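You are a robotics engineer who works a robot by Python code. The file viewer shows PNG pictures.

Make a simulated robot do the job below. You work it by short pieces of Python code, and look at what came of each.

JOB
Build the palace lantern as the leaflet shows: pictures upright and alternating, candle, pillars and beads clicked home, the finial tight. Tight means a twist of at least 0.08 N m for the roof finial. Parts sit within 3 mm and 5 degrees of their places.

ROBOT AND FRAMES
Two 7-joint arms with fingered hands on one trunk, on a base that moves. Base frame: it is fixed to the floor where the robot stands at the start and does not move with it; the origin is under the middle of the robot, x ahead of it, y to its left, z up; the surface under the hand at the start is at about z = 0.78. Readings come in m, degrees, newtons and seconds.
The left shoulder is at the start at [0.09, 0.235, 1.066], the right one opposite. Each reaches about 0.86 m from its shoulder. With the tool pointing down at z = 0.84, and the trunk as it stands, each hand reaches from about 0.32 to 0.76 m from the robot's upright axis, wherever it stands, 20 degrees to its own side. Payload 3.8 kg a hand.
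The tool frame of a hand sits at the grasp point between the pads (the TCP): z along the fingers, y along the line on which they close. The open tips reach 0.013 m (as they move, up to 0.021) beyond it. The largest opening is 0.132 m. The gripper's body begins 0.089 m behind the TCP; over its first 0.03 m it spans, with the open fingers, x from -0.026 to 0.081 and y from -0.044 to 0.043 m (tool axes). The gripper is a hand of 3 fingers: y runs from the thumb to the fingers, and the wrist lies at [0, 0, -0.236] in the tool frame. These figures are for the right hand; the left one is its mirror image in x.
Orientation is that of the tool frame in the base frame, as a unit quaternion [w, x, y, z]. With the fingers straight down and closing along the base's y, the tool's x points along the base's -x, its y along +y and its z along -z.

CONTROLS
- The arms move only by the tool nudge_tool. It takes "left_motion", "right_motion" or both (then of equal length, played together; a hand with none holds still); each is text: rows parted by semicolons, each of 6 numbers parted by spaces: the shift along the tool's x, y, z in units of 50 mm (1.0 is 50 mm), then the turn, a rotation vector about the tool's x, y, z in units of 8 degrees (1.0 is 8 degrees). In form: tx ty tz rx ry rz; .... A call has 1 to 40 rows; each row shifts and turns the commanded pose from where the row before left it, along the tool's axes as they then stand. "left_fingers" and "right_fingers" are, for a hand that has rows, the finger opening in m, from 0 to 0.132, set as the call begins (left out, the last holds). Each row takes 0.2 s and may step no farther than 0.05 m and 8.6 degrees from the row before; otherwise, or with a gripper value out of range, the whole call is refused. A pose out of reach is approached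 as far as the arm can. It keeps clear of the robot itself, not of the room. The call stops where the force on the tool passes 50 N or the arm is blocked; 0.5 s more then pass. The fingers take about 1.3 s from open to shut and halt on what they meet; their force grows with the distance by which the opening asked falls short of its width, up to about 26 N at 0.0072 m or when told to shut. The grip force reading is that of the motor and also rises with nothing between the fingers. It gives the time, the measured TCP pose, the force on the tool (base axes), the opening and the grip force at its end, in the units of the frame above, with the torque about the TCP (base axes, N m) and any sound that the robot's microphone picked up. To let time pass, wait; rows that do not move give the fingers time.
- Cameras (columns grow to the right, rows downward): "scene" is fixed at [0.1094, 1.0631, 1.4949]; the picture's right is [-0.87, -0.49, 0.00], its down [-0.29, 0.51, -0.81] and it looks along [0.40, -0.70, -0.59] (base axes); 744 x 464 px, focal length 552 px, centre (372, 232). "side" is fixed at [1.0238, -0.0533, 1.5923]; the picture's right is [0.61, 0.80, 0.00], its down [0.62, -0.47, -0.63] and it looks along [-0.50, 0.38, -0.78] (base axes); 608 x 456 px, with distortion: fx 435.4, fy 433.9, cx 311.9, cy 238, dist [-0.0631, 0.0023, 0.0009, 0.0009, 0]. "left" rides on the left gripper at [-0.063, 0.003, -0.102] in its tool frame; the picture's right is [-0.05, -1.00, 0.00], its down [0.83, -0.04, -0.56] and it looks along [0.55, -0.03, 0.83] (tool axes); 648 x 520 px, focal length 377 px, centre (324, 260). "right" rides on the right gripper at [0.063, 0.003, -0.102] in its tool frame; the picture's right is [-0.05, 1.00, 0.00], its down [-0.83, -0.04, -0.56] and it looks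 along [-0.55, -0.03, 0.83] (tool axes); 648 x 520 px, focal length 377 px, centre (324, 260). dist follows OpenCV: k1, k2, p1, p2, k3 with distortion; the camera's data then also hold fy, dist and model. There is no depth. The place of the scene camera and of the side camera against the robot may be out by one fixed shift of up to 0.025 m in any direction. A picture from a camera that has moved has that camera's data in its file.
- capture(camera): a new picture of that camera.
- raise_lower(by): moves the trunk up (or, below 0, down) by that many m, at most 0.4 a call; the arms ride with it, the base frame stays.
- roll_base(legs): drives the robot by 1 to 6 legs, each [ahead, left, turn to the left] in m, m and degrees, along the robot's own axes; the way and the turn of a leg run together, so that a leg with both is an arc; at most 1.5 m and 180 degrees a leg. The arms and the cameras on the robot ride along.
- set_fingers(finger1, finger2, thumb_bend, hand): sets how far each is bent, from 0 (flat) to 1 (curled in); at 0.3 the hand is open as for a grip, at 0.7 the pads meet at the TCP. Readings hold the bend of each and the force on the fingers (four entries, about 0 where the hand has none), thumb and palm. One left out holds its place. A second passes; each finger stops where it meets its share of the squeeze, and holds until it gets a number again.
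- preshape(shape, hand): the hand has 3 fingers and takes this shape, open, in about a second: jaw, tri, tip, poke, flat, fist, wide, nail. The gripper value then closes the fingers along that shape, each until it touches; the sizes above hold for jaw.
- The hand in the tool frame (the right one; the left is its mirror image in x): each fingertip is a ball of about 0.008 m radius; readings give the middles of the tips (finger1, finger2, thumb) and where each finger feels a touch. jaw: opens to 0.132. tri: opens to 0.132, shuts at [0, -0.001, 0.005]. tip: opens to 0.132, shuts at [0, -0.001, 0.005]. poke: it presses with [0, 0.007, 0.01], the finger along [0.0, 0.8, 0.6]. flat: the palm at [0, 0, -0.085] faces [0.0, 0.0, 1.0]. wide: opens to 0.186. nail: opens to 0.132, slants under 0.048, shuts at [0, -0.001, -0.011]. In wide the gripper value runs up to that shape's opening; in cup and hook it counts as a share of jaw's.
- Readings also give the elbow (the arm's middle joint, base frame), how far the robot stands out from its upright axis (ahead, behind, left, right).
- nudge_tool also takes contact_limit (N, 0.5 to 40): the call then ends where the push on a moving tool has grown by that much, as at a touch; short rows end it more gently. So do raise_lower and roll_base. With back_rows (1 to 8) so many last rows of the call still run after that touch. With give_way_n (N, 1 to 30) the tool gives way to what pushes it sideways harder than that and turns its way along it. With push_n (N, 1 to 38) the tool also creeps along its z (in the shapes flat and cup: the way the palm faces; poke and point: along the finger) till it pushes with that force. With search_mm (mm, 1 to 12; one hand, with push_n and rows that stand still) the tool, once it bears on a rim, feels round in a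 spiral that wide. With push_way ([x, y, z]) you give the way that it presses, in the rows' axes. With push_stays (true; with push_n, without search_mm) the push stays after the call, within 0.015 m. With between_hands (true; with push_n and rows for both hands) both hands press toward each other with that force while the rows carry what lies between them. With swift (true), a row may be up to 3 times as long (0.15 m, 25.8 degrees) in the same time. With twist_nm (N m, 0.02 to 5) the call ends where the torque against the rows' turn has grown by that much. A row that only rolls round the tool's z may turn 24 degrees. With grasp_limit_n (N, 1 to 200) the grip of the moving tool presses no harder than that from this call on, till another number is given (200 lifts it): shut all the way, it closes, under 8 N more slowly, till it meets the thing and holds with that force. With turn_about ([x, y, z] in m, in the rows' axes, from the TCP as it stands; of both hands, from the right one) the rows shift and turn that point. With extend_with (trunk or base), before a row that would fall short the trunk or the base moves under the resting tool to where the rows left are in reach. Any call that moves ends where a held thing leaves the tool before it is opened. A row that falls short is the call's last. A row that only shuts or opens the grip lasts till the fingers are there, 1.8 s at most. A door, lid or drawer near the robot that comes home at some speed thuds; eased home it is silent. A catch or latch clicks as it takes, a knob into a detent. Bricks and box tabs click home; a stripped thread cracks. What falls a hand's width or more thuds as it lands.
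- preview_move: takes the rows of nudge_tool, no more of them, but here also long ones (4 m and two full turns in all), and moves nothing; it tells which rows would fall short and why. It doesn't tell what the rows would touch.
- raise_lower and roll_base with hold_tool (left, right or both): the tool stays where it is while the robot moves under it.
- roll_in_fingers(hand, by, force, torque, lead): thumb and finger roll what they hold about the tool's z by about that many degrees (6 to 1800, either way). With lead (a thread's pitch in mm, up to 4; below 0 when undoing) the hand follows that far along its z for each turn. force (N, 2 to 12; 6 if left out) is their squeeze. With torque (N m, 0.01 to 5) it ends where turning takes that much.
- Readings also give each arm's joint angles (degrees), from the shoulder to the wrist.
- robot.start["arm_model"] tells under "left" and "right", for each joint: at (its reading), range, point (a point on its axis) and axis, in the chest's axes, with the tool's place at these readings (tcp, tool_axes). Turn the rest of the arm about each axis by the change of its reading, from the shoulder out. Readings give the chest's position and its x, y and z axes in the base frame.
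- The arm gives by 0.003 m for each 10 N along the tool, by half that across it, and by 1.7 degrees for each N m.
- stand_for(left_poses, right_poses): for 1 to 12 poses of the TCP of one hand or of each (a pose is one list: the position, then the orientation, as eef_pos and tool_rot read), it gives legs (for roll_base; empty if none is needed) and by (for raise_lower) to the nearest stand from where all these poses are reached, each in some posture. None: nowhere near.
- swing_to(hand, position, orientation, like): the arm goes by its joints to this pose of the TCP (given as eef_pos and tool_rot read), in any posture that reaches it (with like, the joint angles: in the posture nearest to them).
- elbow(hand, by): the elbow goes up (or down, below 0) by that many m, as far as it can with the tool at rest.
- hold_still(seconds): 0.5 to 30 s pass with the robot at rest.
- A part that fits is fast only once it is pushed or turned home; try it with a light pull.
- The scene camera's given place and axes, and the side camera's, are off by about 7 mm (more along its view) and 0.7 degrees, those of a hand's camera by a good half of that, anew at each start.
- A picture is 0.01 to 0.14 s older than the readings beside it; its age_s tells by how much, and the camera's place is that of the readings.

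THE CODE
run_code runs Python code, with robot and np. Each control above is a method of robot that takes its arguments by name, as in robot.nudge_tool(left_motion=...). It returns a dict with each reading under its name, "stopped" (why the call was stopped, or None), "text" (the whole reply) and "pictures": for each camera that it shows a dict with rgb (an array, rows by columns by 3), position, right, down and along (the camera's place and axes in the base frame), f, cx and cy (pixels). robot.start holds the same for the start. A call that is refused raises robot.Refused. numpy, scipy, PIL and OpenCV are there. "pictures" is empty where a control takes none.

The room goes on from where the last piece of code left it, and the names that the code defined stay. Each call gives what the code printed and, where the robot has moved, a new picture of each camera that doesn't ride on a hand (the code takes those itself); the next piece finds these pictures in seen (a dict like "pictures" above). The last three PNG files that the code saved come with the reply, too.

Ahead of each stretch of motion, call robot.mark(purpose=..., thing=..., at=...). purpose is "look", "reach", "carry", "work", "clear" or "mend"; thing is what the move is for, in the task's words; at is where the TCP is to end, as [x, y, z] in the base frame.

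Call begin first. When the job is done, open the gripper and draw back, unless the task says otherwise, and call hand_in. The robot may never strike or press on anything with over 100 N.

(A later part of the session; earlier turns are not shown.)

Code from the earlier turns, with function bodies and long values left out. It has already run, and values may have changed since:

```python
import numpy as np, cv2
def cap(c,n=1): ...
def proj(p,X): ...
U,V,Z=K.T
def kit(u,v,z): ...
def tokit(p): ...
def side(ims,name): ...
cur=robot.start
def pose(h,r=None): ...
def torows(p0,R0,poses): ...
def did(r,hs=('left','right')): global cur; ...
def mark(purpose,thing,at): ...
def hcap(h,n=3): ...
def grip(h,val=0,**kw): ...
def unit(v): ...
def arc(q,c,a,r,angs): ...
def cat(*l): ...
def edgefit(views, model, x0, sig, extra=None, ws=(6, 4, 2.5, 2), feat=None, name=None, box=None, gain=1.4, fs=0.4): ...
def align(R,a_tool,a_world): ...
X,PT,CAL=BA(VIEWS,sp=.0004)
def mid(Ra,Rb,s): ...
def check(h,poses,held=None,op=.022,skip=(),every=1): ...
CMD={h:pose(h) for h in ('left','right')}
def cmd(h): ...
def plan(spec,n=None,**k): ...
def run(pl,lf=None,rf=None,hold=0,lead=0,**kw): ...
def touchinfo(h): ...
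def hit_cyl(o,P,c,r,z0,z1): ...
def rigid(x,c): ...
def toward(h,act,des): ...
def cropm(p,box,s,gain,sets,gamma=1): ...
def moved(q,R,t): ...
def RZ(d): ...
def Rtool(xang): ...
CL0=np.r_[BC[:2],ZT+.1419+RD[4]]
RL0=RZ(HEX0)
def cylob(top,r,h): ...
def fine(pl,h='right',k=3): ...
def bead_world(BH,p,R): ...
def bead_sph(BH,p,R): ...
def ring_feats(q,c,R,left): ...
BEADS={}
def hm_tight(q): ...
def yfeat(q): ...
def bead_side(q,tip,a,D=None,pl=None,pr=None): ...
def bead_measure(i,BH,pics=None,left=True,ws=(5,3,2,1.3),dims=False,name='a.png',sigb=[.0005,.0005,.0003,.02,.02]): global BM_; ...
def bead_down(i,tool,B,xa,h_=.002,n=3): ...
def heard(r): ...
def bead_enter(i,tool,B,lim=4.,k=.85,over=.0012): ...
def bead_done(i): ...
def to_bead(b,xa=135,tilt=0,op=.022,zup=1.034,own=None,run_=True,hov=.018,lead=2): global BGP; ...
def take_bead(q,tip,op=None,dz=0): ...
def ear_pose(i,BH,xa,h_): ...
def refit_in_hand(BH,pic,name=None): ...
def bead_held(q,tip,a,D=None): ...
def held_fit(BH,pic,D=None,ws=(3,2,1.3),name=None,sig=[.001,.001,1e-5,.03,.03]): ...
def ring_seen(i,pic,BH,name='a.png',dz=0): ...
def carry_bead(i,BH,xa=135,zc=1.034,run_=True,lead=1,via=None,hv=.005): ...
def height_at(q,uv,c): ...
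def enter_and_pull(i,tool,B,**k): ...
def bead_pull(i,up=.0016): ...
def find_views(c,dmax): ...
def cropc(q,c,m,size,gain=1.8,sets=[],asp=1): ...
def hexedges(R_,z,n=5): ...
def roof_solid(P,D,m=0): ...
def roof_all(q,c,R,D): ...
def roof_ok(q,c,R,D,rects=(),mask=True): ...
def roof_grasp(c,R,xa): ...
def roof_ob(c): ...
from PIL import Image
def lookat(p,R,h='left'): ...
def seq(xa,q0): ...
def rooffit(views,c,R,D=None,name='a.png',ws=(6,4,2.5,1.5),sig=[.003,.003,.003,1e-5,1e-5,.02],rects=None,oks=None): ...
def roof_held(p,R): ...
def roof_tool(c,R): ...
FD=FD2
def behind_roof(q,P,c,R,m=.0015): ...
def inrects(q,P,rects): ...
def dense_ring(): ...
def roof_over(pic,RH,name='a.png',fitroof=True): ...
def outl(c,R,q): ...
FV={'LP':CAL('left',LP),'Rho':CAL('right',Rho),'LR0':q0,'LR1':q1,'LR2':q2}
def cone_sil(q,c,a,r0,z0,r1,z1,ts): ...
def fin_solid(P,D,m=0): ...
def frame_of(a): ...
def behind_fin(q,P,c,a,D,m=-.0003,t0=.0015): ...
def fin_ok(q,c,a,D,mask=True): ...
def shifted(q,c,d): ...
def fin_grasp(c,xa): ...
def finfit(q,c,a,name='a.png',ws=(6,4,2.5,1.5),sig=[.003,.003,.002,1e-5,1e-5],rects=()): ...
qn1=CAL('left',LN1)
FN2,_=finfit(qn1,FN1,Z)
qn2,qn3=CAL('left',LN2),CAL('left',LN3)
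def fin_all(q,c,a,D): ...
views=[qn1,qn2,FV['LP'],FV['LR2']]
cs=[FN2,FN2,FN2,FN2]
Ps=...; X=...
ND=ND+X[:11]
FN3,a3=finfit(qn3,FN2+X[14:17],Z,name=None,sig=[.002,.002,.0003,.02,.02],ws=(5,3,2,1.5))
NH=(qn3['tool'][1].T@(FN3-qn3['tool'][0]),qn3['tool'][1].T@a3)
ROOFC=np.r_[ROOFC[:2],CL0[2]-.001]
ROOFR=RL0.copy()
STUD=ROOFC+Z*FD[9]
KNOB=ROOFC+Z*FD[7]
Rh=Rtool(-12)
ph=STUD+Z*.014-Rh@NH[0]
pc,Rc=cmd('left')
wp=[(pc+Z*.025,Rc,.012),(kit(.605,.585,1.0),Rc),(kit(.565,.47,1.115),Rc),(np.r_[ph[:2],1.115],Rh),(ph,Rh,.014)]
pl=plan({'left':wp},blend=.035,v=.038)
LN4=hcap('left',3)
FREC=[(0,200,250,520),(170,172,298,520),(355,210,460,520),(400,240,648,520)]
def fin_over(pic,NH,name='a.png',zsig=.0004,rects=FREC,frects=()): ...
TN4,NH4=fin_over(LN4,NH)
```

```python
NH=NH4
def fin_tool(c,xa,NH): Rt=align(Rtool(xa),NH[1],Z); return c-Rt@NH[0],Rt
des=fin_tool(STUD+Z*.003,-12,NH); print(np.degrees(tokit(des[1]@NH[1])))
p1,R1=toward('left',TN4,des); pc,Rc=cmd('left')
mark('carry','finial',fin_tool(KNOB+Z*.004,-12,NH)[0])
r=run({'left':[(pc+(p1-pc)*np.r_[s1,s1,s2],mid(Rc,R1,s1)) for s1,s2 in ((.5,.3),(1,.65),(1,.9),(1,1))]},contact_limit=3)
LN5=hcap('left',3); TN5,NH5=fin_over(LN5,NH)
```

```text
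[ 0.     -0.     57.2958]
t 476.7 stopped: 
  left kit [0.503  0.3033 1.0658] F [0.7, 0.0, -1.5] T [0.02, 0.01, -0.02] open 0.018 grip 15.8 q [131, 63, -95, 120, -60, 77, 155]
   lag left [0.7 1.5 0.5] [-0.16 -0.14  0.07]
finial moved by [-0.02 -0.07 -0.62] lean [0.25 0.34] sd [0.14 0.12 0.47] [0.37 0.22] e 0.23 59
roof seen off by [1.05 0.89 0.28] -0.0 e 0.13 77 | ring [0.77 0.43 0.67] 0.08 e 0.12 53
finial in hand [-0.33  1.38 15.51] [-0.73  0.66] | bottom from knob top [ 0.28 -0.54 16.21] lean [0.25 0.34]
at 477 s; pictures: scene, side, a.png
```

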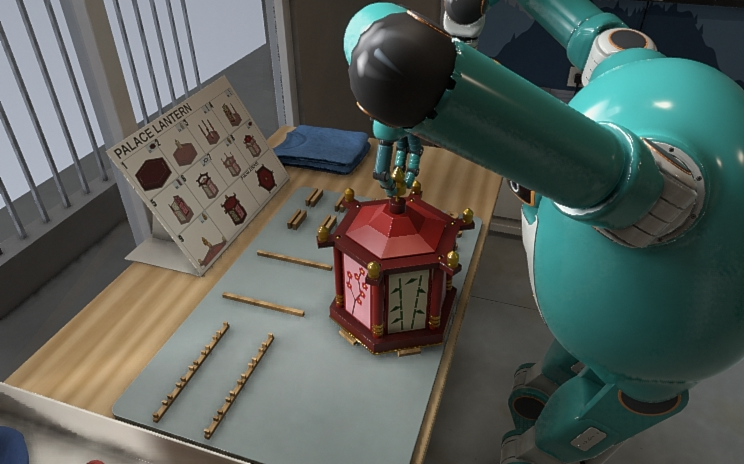

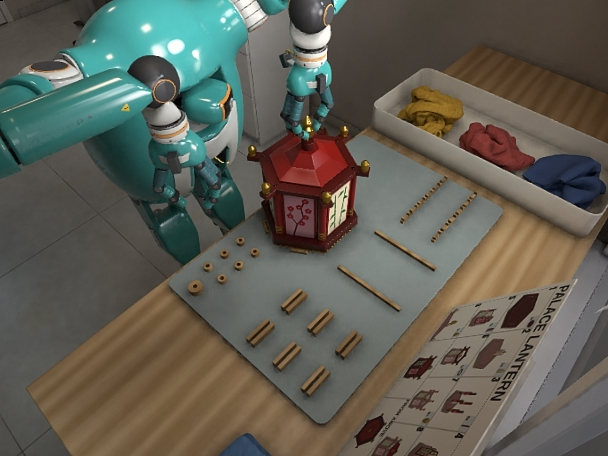

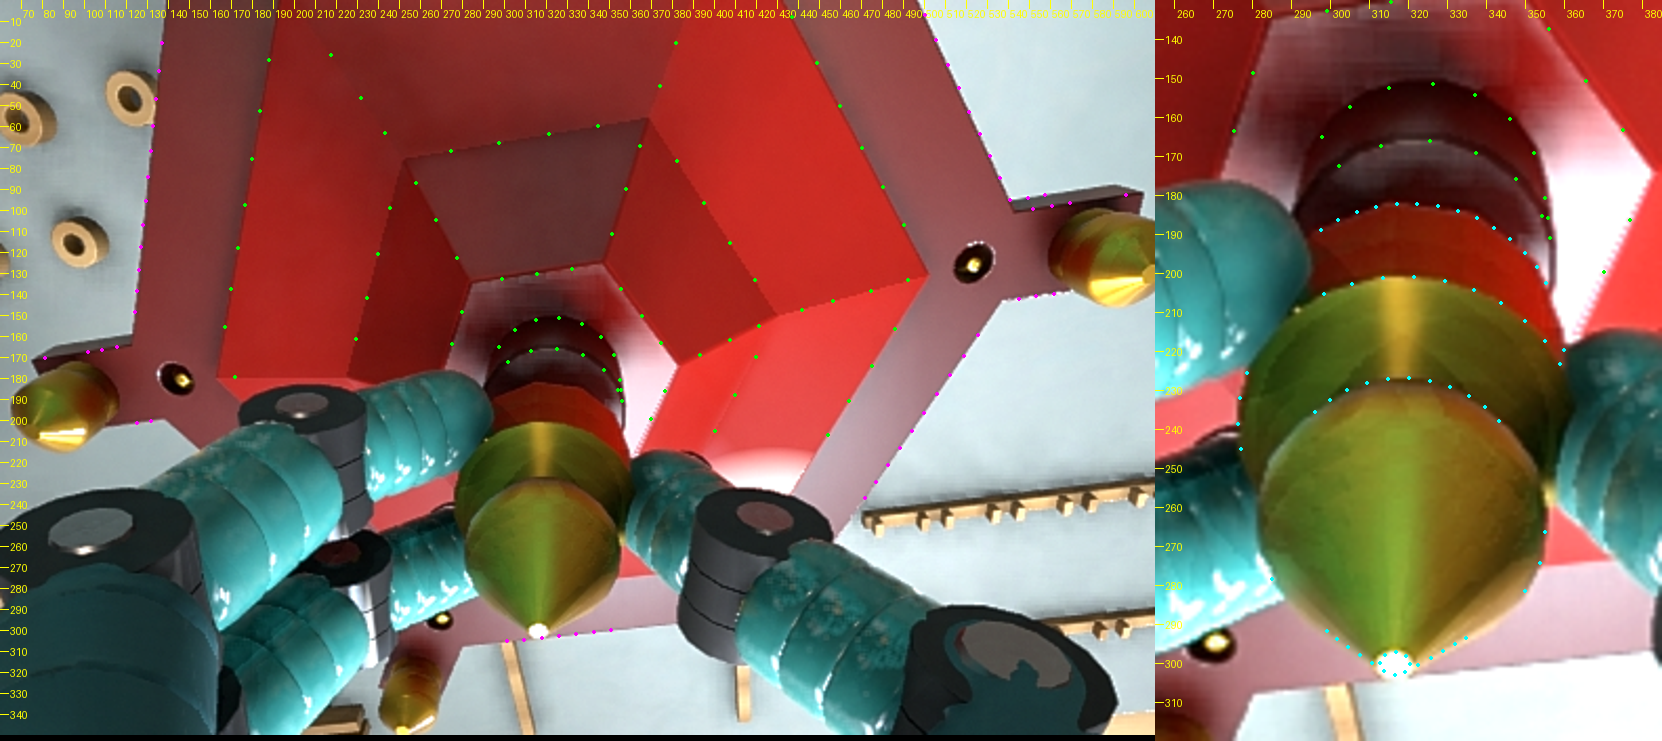

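```python
NH=((NH4[0]+NH5[0])/2,unit(NH4[1]+NH5[1]))
pt,Rt=TN5; off=pt+Rt@NH[0]-KNOB; print(tokit(off)*1e3)
pc,Rc=cmd('left'); d=-np.r_[off[:2],0]*.8
mark('carry','finial',fin_tool(KNOB+Z*.004,-12,NH)[0])
n=11; r=run({'left':[(pc+d-Z*.0015*(i+1),Rc) for i in range(n)]},contact_limit=3); print(heard(r)); touchinfo('left')
LN6=hcap('left',3); TN6,NH6=fin_over(LN6,NH)
```

```text
[ 0.2847 -0.5036 16.5173]
t 479.7 stopped: stopped in row 11 (left hand): the force on the tool changed by as much as was asked; the commanded pose now l
  left kit [0.5016 0.3018 1.0515] F [-0.6, 0.4, 0.4] T [0.02, -0.01, 0.02] open 0.0185 grip 18.7 q [130, 63, -96, 121, -62, 75, 156]
   lag left [-0.4 -0.4  0. ] [-0.16 -0.14  0.07]
[]
left open 0.0185 forces [11.1, 7.3, 0.0, 0.1, 17.4, 0.1] 
 tips [[-12.0, 17.9, 5.1], [12.0, 15.5, 5.4], [0.5, -17.1, 4.3]] 
 touch [[-9.8, 12.9, 5.1], [9.1, 11.3, 5.1], [-0.7, -11.8, 3.7]]
finial moved by [-0.35  0.19 -0.48] lean [ 1.61 -0.14] sd [0.13 0.11 0.4 ] [0.37 0.25] e 0.23 60
roof seen off by [-0.12 -0.93  0.13] 0.07 e 0.1 66 | ring [-0.91 -1.26  0.37] 0.12 e 0.12 59
finial in hand [-0.71  1.23 15.67] [0.7  0.85] | bottom from knob top [-0.3   0.04  1.89] lean [ 1.61 -0.14]
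at 480 s; pictures: scene, side, a.png
```

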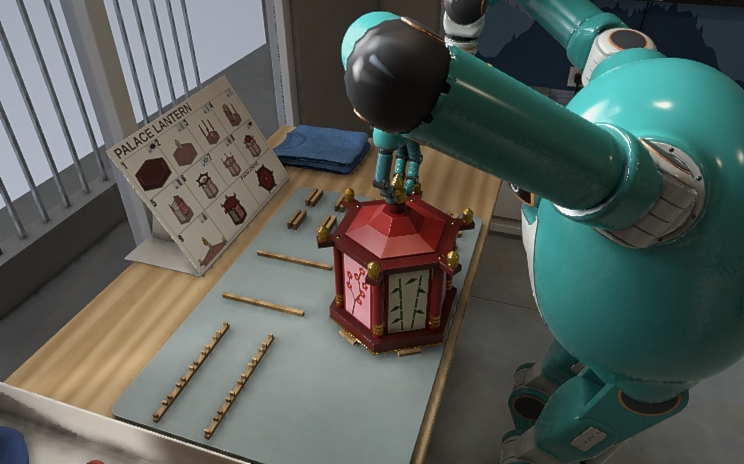

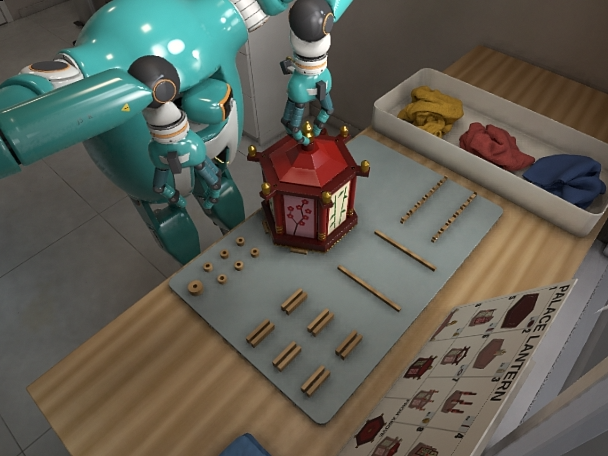

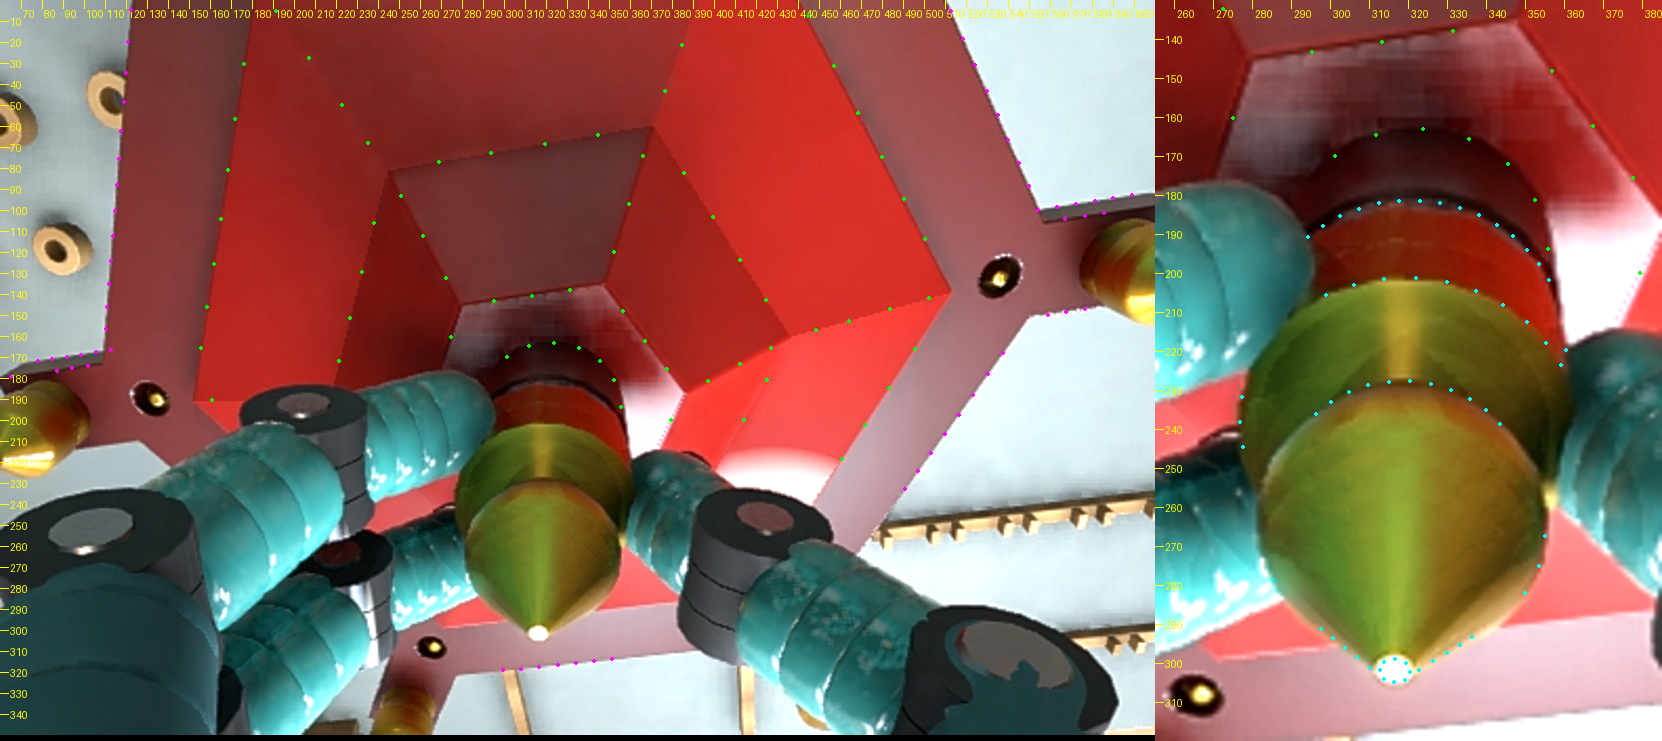

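```python
print([l for l in cur['text'].split('\n') if 'allow' in l])
NH=(np.array([-.0005,.0013,.0152]),NH[1])
def turn_poses(steps,NHp=None,dz=0):
    pc,Rc=cmd('left'); c=pc+Rc@(NH[0] if NHp is None else NHp); out=[]; th=0
    for s in steps:
        th+=s; Rr=RZ(-th); out.append((c+Rr@(pc-c)+Z*dz*th/360,Rr@Rc))
    return out
steps=[3,5]+[8.3]*37
P=turn_poses(steps); print(sum(steps)); check('left',P,op=.02,skip=('finial','roof'),every=6)
r_=robot.preview_move(left_motion='; '.join(torows(*cmd('left'),P))); print(r_['text'][:400])
print(torows(*cmd('left'),P)[5])
```

```text
["left joints allow a turn about the tool's z of: [340.0, -50.0]"]
315.1
0 [0.502 0.302 1.052] [130.  63. -96. 121. -62.  75. 153.] e0 el1.35 (77, 'ring') (234, 'bead2') 
6 [0.503 0.301 1.052] [125.  62. -90. 120. -64.  80. 109.] e0 el1.33 (77, 'ring') (230, 'bead2') 
12 [0.502 0.3   1.052] [120.  61. -84. 121. -67.  84.  62.] e0 el1.32 (77, 'ring') (227, 'bead2') 
18 [0.501 0.299 1.052] [116.  61. -78. 122. -69.  87.  15.] e0 el1.30 (77, 'ring') (224, 'bead2') 
24 [0.5   0.3   1.052] [112.  61. -72. 123. -71.  89. -34.] e0 el1.28 (77, 'ring') (221, 'bead2') 
30 [0.499 0.301 1.052] [107.  61. -67. 123. -72.  92. -83.] e0 el1.26 (77, 'ring') (216, 'bead2') 
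36 [0.5   0.302 1.052] [ 103.   60.  -62.  122.  -73.   95. -133.] e0 el1.25 (77, 'ring') (211, 'bead2') 
38 [0.501 0.303 1.052] [ 103.   59.  -62.  122.  -73.   96. -150.] e0 el1.24 (77, 'ring') (210, 'bead2') 
every row is in reach
left fingertips at the last pose, as now bent (base frame): [[0.439, 0.37, 1.046], [0.454, 0.388, 1.046], [0.423, 0.403, 1.046]]
0.00429 0.00259 -0.00004 0.01945 -0.01653 1.03719
at 480 s; pictures: scene, side
```

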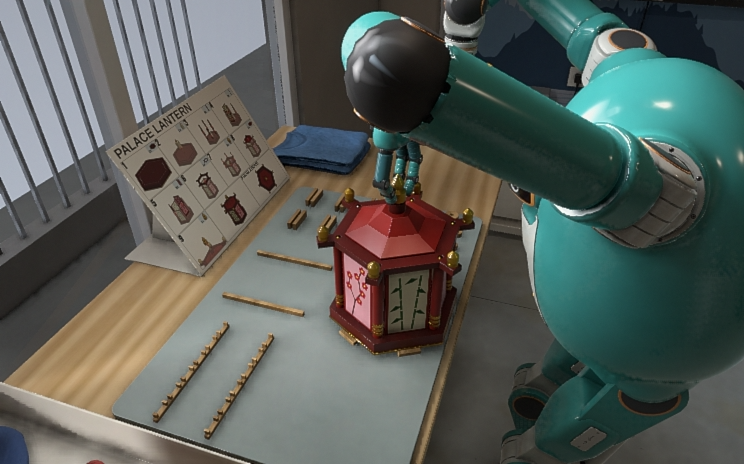

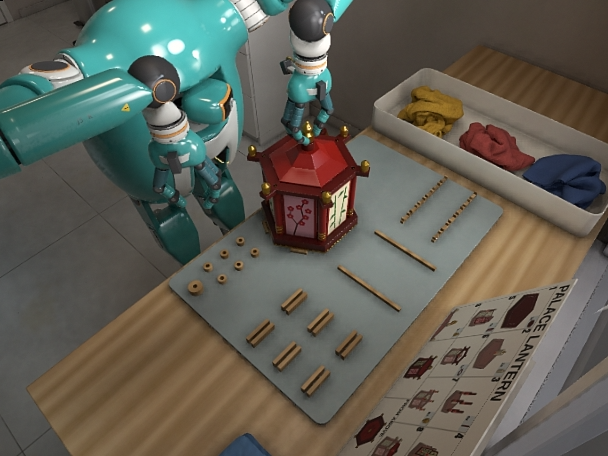

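```python
mark('work','finial',P[-1][0])
try:
    r=run({'left':P},push_n=3,twist_nm=.1,contact_limit=12,grasp_limit_n=10)
except robot.Refused as ex: print('refused',ex)
print(r['stopped'],heard(r)); touchinfo('left'); print([l for l in cur['text'].split('\n') if 'allow' in l])
LN7=hcap('left',3); TN7,NH7=fin_over(LN7,NH,zsig=.0002)
```

```text
t 488.0 stopped: 
  left kit [0.5011 0.302  1.0505] F [0.8, -0.5, 1.9] T [-0.01, 0.02, 0.03] open 0.018 grip 10.2 q [96, 56, -54, 122, -76, 102, -148]
   lag left [0. 0. 0.] [0. 0. 0.]
None []
left open 0.018 forces [7.4, 4.3, 0.1, 0.0, 10.0, 0.0] 
 tips [[-12.0, 17.9, 5.1], [11.7, 16.1, 5.0], [0.7, -17.0, 4.2]] 
 touch [[-9.0, 14.7, 5.3], [7.9, 11.4, 5.3], [-0.8, -11.3, 4.1]]
["left joints allow a turn about the tool's z of: [20.0, -330.0]"]
finial moved by [-0.02  0.12  0.05] lean [0.58 0.51] sd [0.09 0.11 0.28] [0.21 0.22] e 0.2 63
roof seen off by [ 0.72 -1.03  0.08] -0.43 e 0.13 68 | ring [-0.35 -1.01  0.14] -0.07 e 0.11 47
finial in hand [-0.45  1.19 15.15] [-0.21  1.1 ] | bottom from knob top [-0.25 -0.13  1.46] lean [0.58 0.51]
at 488 s; pictures: scene, side, a.png
```

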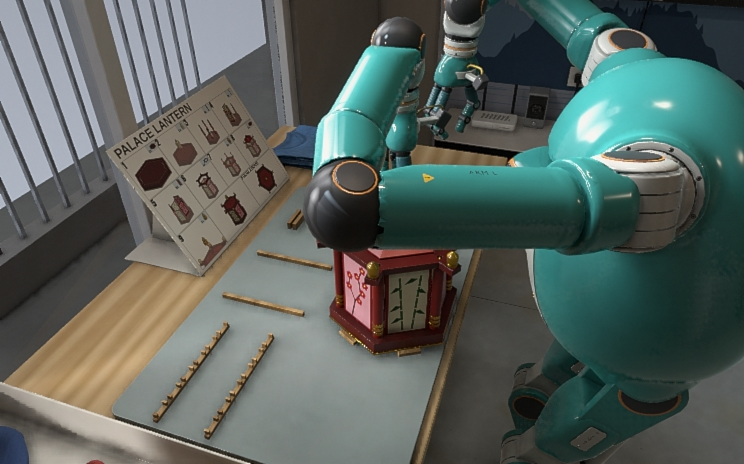

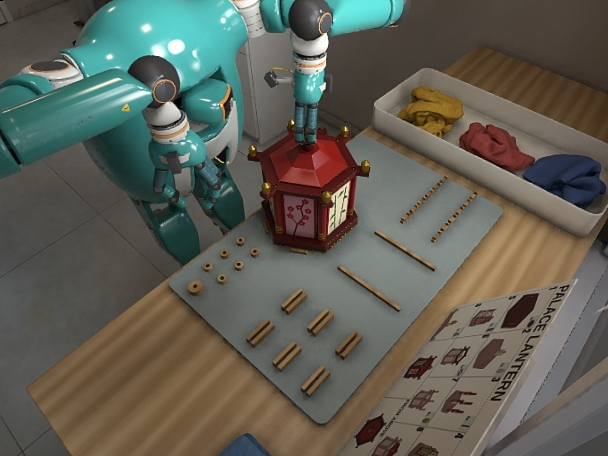

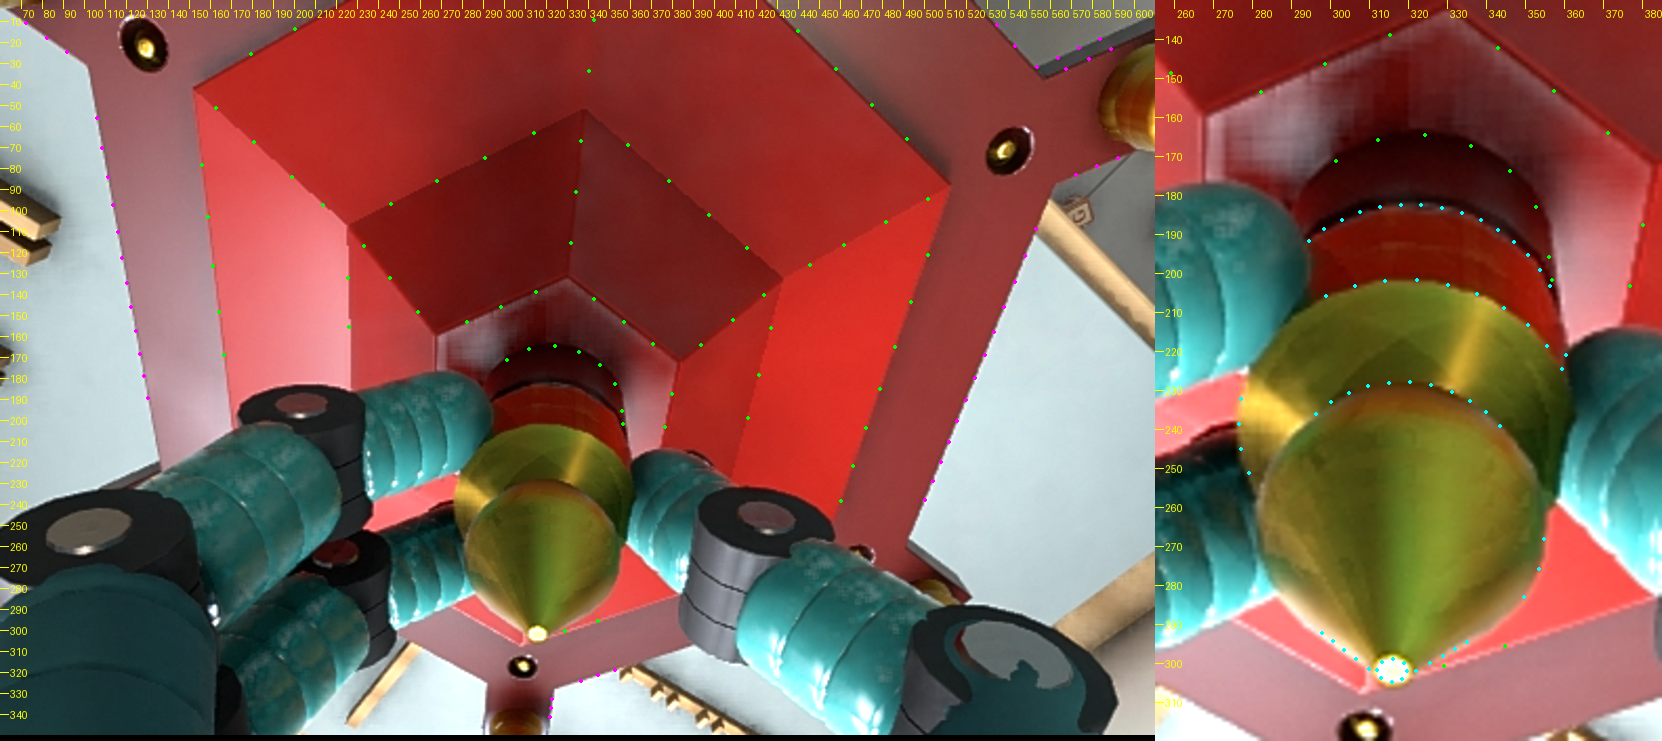

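```python
def xa_of(R): t=tokit(R[:,0]); return np.degrees(np.arctan2(t[1],t[0]))
def roll_back(T,NHn,ang,op=.046,preload=.0006):
    pt,Rt=T; c=pt+Rt@NHn[0]; xa0=xa_of(Rt); Ra,Rb=Rtool(xa0),Rtool(xa0+ang); G=np.array([0,.0013,.0148])
    pa=c-Ra@np.r_[0,0,G[2]]+Z*preload; pb=c-Rb@G+Z*preload
    A=toward('left',T,(pa,Ra)); B=toward('left',T,(pb,Rb)); pc,Rc=cmd('left')
    rows=torows(pc,Rc,[(pc+Z*preload,Rc),(pc+Z*preload,Rc),A])
    st_=[12]+[23.5]*int((ang-12-8)//23.5); rest=ang-sum(st_)-5
    st_+=[rest] if rest<=23.5 else [rest/2]*2
    rows+=[f'0 0 0 0 0 {-s/8:.5f}' for s in st_]
    Rm=A[1]@RZ(-sum(st_)); rows+=torows(A[0],Rm,[B])
    r=did(robot.nudge_tool(left_motion='; '.join(rows),left_fingers=op),['left']); CMD['left']=B if r['stopped'] is None else pose('left'); print('   lag',(tokit(pose('left')[0]-CMD['left'][0])*1e3).round(1)); return r
mark('work','finial',cmd('left')[0])
r=roll_back(TN7,NH7,315); touchinfo('left'); print([l for l in cur['text'].split('\n') if 'allow' in l])
FREC2=[(0,200,215,520),(125,170,265,520),(385,210,520,520),(430,240,648,520)]
NHo=(np.array([0,.0013,.0148]),np.array([0,0,-1.]))
LN8=hcap('left',3); TN8,NH8=fin_over(LN8,NHo,zsig=.001,rects=FREC2)
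```

```text
t 492.8 stopped: 
  left kit [0.5026 0.3031 1.05  ] F [0.1, -0.5, 0.5] T [0.0, -0.04, -0.01] open 0.0449 grip 0.0 q [125, 62, -91, 122, -65, 78, 159]
   lag [ 1.   1.5 -0.8]
left open 0.0449 forces [0.1, 0.1, 0.0, 0.0, 0.1, 0.1] 
 tips [[-11.9, 30.7, 6.8], [11.7, 30.9, 5.3], [0.4, -32.1, 3.5]] 
 touch []
["left joints allow a turn about the tool's z of: [340.0, -50.0]"]
finial moved by [ 0.39 -0.8  -0.15] lean [ 1.12 -0.04] sd [0.12 0.08 0.32] [0.32 0.17] e 0.26 81
roof seen off by [ 1.83 -0.29  0.23] -0.61 e 0.14 79 | ring [0.68 0.18 0.39] -0.19 e 0.13 62
finial in hand [ 0.55  2.01 14.94] [ 0.75 -0.31] | bottom from knob top [-0.01 -0.1   0.97] lean [ 1.12 -0.02]
at 493 s; pictures: scene, side, a.png
```

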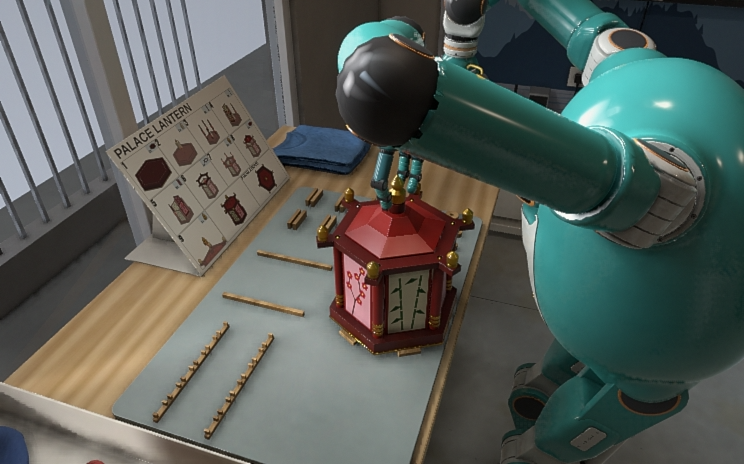

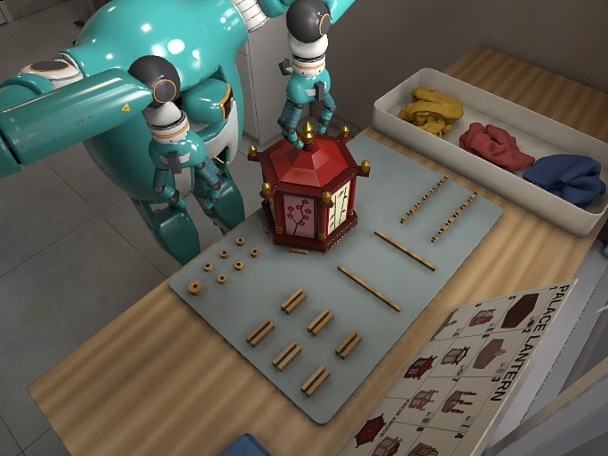

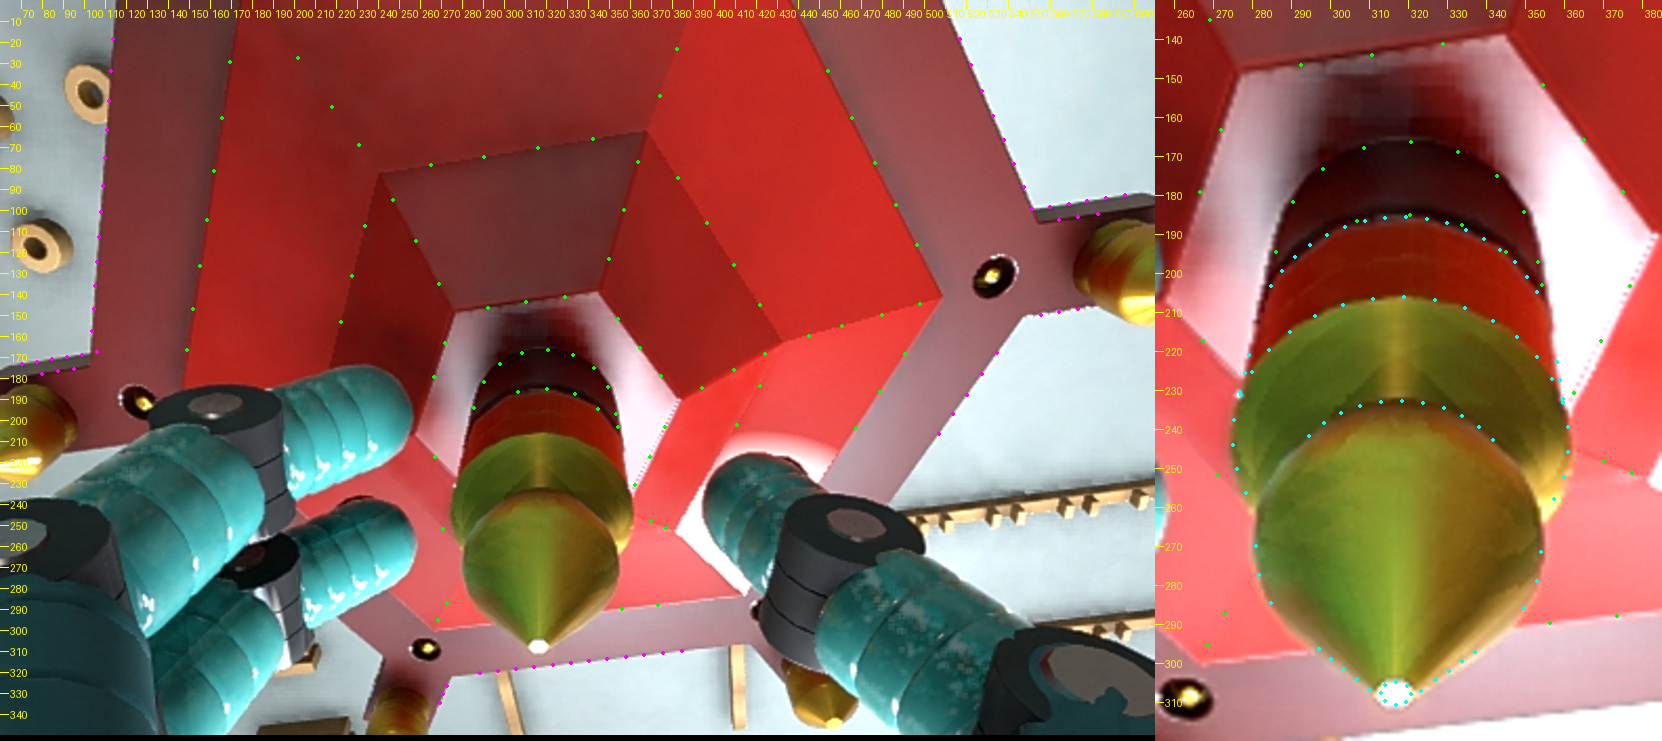

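```python
mark('work','finial',cmd('left')[0])
r=grip('left',0,grasp_limit_n=10); touchinfo('left')
LN9=hcap('left',2); TN9,NH9=fin_over(LN9,(np.array([0,.0013,.0147]),NHo[1]),zsig=.0002,name=None)
NH=(np.r_[NH9[0][:2],.0147],NHo[1])
P=turn_poses([3,5]+[8.3]*37)
r=run({'left':P},push_n=3,twist_nm=.1,contact_limit=12)
print(r['stopped'],heard(r)); touchinfo('left'); print([l for l in cur['text'].split('\n') if 'allow' in l])
LN10=hcap('left',3); TN10,NH10=fin_over(LN10,NH,zsig=.0002)
```

```text
t 494.3 stopped: 
  left kit [0.5024 0.3026 1.05  ] F [-0.26, -0.5, -0.12] T [-0.01, -0.01, 0.01] open 0.019 grip 7.6 q [125, 62, -90, 122, -65, 78, 159]
left open 0.019 forces [3.6, 1.9, 0.1, 0.1, 5.1, 0.1] 
 tips [[-12.1, 17.7, 4.9], [12.1, 16.4, 5.0], [-0.1, -19.4, 4.3]] 
 touch [[-7.8, 12.9, 5.3], [7.8, 11.7, 4.7], [-0.4, -12.1, 3.5]]
finial moved by [ 0.77  0.35 -0.02] lean [ 0.74 -0.16] sd [0.11 0.11 0.23] [0.27 0.22] e 0.16 66
roof seen off by [1.99 0.27 0.28] -0.53 e 0.12 66 | ring [0.76 0.24 0.42] -0.17 e 0.12 58
finial in hand [ 0.68  0.79 14.72] [ 0.41 -0.11] | bottom from knob top [0.01 0.02 1.15] lean [ 0.74 -0.15]
t 502.6 stopped: 
  left kit [0.5018 0.3019 1.0466] F [-1.3, 0.9, 3.9] T [-0.01, 0.02, 0.02] open 0.0188 grip 10.1 q [95, 54, -52, 121, -77, 105, -147]
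   lag left [0. 0. 0.] [0. 0. 0.]
None []
left open 0.0188 forces [5.0, 6.4, 0.0, 0.0, 10.4, 0.1] 
 tips [[-12.7, 17.4, 4.8], [12.4, 15.5, 4.8], [0.1, -18.1, 4.2]] 
 touch [[-7.6, 12.9, 4.7], [8.0, 12.7, 5.6], [-1.8, -12.2, 4.1]]
["left joints allow a turn about the tool's z of: [20.0, -330.0]"]
finial moved by [ 0.12 -0.26  2.39] lean [0.13 0.01] sd [0.13 0.14 0.4 ] [0.27 0.32] e 0.26 63
roof seen off by [ 2.21  0.43 -0.94] -0.26 e 0.13 70 | ring [ 0.88  0.33 -0.84] -0.24 e 0.12 49
finial in hand [ 0.64  1.05 12.31] [ 0.22 -0.51] | bottom from knob top [-0.2  -0.38  1.38] lean [0.13 0.01]
at 503 s; pictures: scene, side, a.png
```

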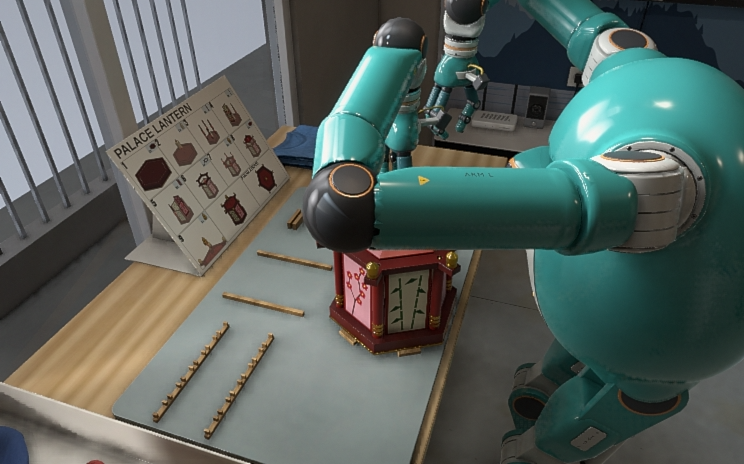

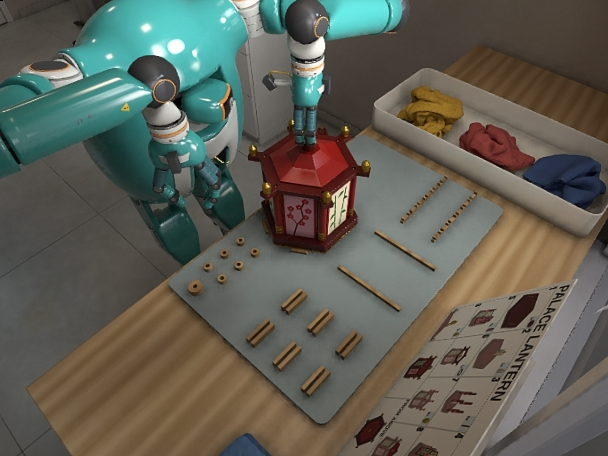

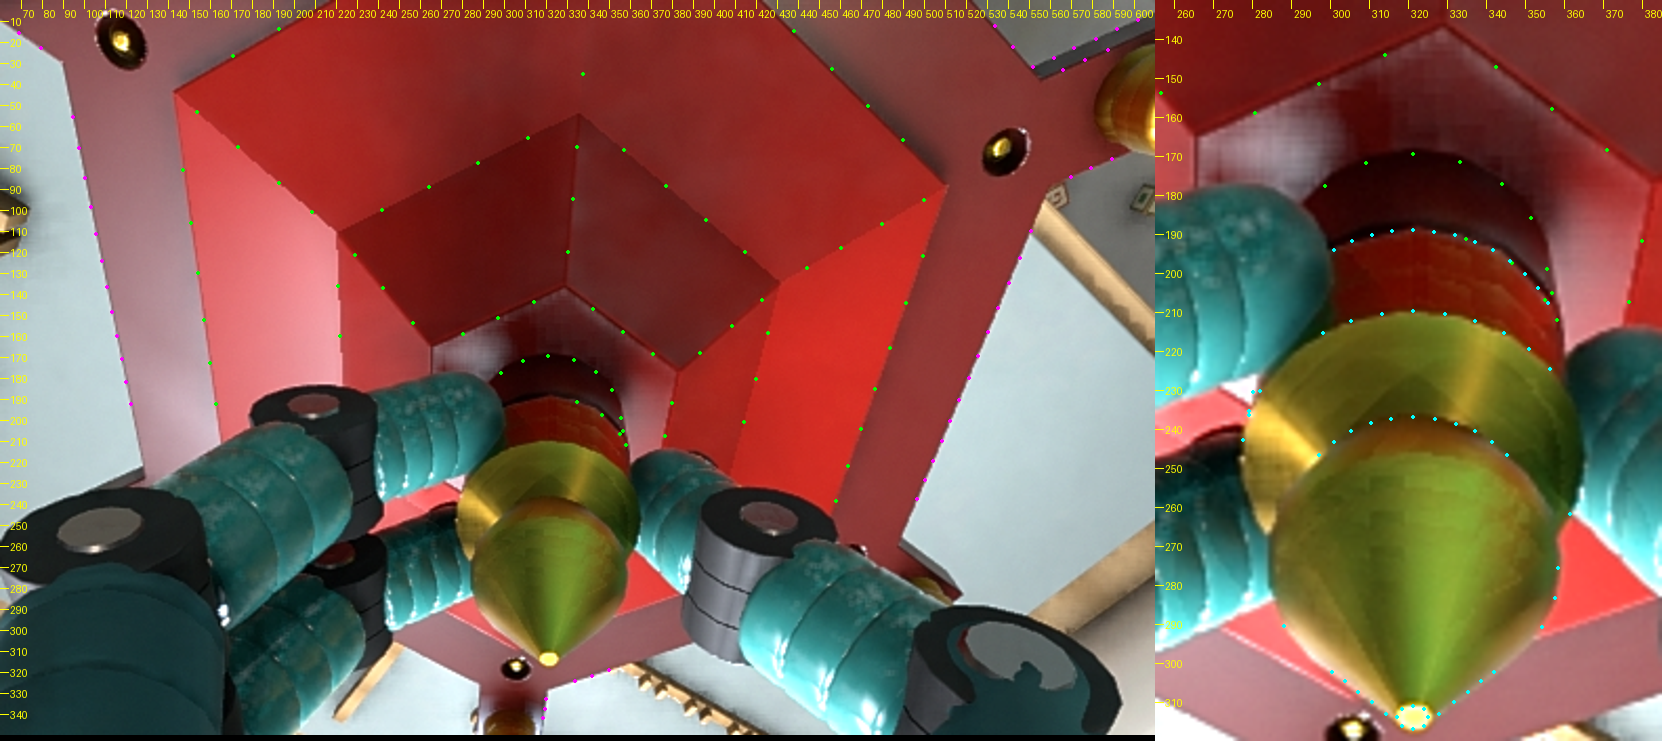

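```python
def fin_h(pic,T,h0=.0015,rects=FREC,free=False):
    q=CAL('left',pic); q=moved(q,*(lambda R:(R,q['tool'][0]-R@T[0]))(q['tool'][1]@T[1].T))
    c=KNOB+Z*h0
    P,Tt=roof_all(q,ROOFC,ROOFR,FD); k=roof_ok(q,ROOFC,ROOFR,FD,rects,mask=False)&~behind_fin(q,P,c,Z,ND,.0012,0); k[42:84]=False; k[126:156]=False; k[198:]=False; P,Tt=P[k],Tt[k]
    ok=fin_ok(q,c,Z,ND); ok[:23]=False
    def m0(x,n,q_):
        Rr,t=rigid(np.r_[x[:3],x[5:7],x[3]],KNOB); Pf,Tf=fin_all(q_,c+Z*x[4]+np.r_[x[7:9],0],Z,ND); return np.r_[P,Pf[ok]]@Rr.T+t,np.r_[Tt,Tf[ok]]@Rr.T
    x,sd_,e=edgefit([q],m0,np.zeros(9),[.002,.002,.002,.01,.002,.003,.003]+[.001 if free else 1e-6]*2,ws=(4,2.5,1.5,1.2))
    return (h0+x[4])*1e3,sd_[4]*1e3,e,(tokit(np.r_[x[7:9],0])[:2]*1e3).round(2),np.degrees(tokit(np.r_[x[5:7],0])[:2]).round(2)
for nm,pic,T,rc in (('6',LN6,TN6,FREC),('7',LN7,TN7,FREC),('8',LN8,TN8,FREC2),('9',LN9,TN9,FREC),('10',LN10,TN10,FREC)):
    print(nm,fin_h(pic,T,rects=rc),'\n    ',fin_h(pic,T,rects=rc,free=True))
side([cropm(CAL('left',p),(280,160,365,245),4.6,2.6,[]) for p in (LN6,LN7,LN8,LN9,LN10)],'a.png')
side([cropm(CAL('left',p),(275,200,370,320),4.1,1.8,[]) for p in (LN6,LN7,LN8,LN9,LN10)],'b.png')
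```

```text
6 (np.float64(2.5900383757827323), np.float64(0.22649142152826368), np.float64(0.08898656543772854), array([-0., -0.]), array([-0.04,  0.01])) 
     (np.float64(2.5502067086303897), np.float64(0.27673315836557755), np.float64(0.08072047166782186), array([ 0.  , -0.06]), array([-0.08,  0.01]))
7 (np.float64(1.8823096739336156), np.float64(0.25067290096709277), np.float64(0.0949604256993958), array([-0., -0.]), array([ 0.01, -0.14])) 
     (np.float64(2.1348382358068525), np.float64(0.30712673095973836), np.float64(0.14324405177946642), array([-0.15, -0.19]), array([-0.07, -0.1 ]))
8 (np.float64(1.6885157349031625), np.float64(0.2144399767507836), np.float64(0.14434289968558375), array([ 0., -0.]), array([0.01, 0.11])) 
     (np.float64(1.5922551857566885), np.float64(0.27325483155346914), np.float64(0.13822170589057975), array([ 0.06, -0.11]), array([-0.04,  0.09]))
9 (np.float64(1.6843767299877659), np.float64(0.2053875835062033), np.float64(0.08356143735161262), array([ 0., -0.]), array([0.01, 0.08])) 
     (np.float64(1.6009905122084207), np.float64(0.26139421320398876), np.float64(0.08074686700012321), array([ 0.08, -0.06]), array([-0.01,  0.05]))
10 (np.float64(1.07716585634594), np.float64(0.23002119479693994), np.float64(0.11413917865509658), array([-0., -0.]), array([ 0.2 , -0.08])) 
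     (np.float64(1.300865306158591), np.float64(0.27078559059793744), np.float64(0.10382122996824837), array([-0.13, -0.26]), array([ 0.08, -0.04]))
at 503 s; pictures: a.png, b.png
```

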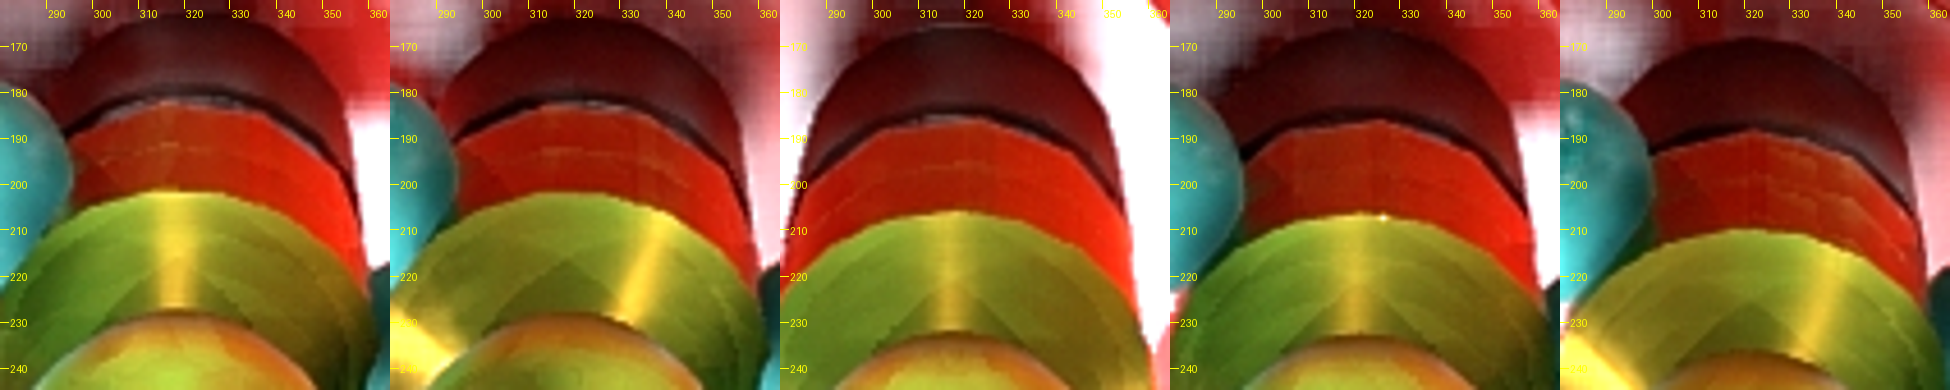

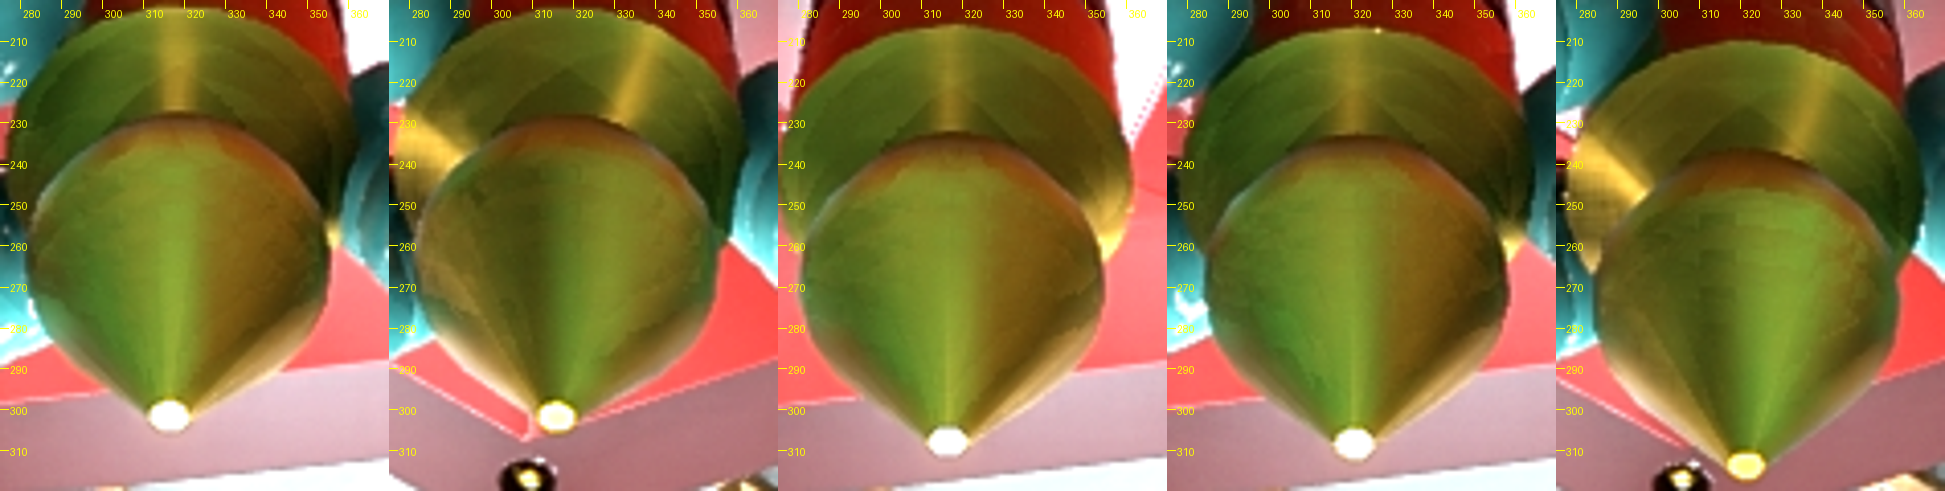

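```python
NHt=(TN10[1].T@(KNOB+Z*.0009-TN10[0]),NHo[1]); print(NHt[0]*1e3)
mark('work','finial',cmd('left')[0]+Z*.003)
r=roll_back(TN10,NHt,315,preload=.0011); touchinfo('left'); print([l for l in cur['text'].split('\n') if 'allow' in l])
LN11=hcap('left',3); TN11,NH11=fin_over(LN11,NHo,zsig=.001,rects=FREC2); print(fin_h(LN11,TN11,rects=FREC2))
```

```text
[ 1.0114  0.8449 12.7879]
t 506.6 stopped: 
  left kit [0.5042 0.3025 1.0514] F [0.2, -0.2, -0.6] T [0.01, -0.01, 0.01] open 0.0451 grip 0.0 q [122, 63, -86, 122, -67, 81, 160]
   lag [ 0.9 -0.7  1.7]
left open 0.0451 forces [0.1, 0.1, 0.0, 0.0, 0.0, 0.0] 
 tips [[-11.4, 30.8, 5.6], [12.1, 31.1, 4.9], [0.5, -32.0, 5.3]] 
 touch []
["left joints allow a turn about the tool's z of: [340.0, -50.0]"]
finial moved by [-0.64 -0.08 -0.95] lean [ 0.49 -0.16] sd [0.12 0.07 0.32] [0.29 0.16] e 0.24 81
roof seen off by [ 2.44 -0.37  1.05] -0.39 e 0.12 82 | ring [ 0.95 -0.09  1.15] -0.38 e 0.12 61
finial in hand [-0.61  1.51 15.75] [0.63 0.28] | bottom from knob top [ 0.06 -0.02  0.76] lean [ 0.49 -0.15]
(np.float64(0.9389775199661342), np.float64(0.20910773040575908), np.float64(0.08910580860529808), array([ 0., -0.]), array([0.06, 0.22]))
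at 507 s; pictures: scene, side, a.png
```

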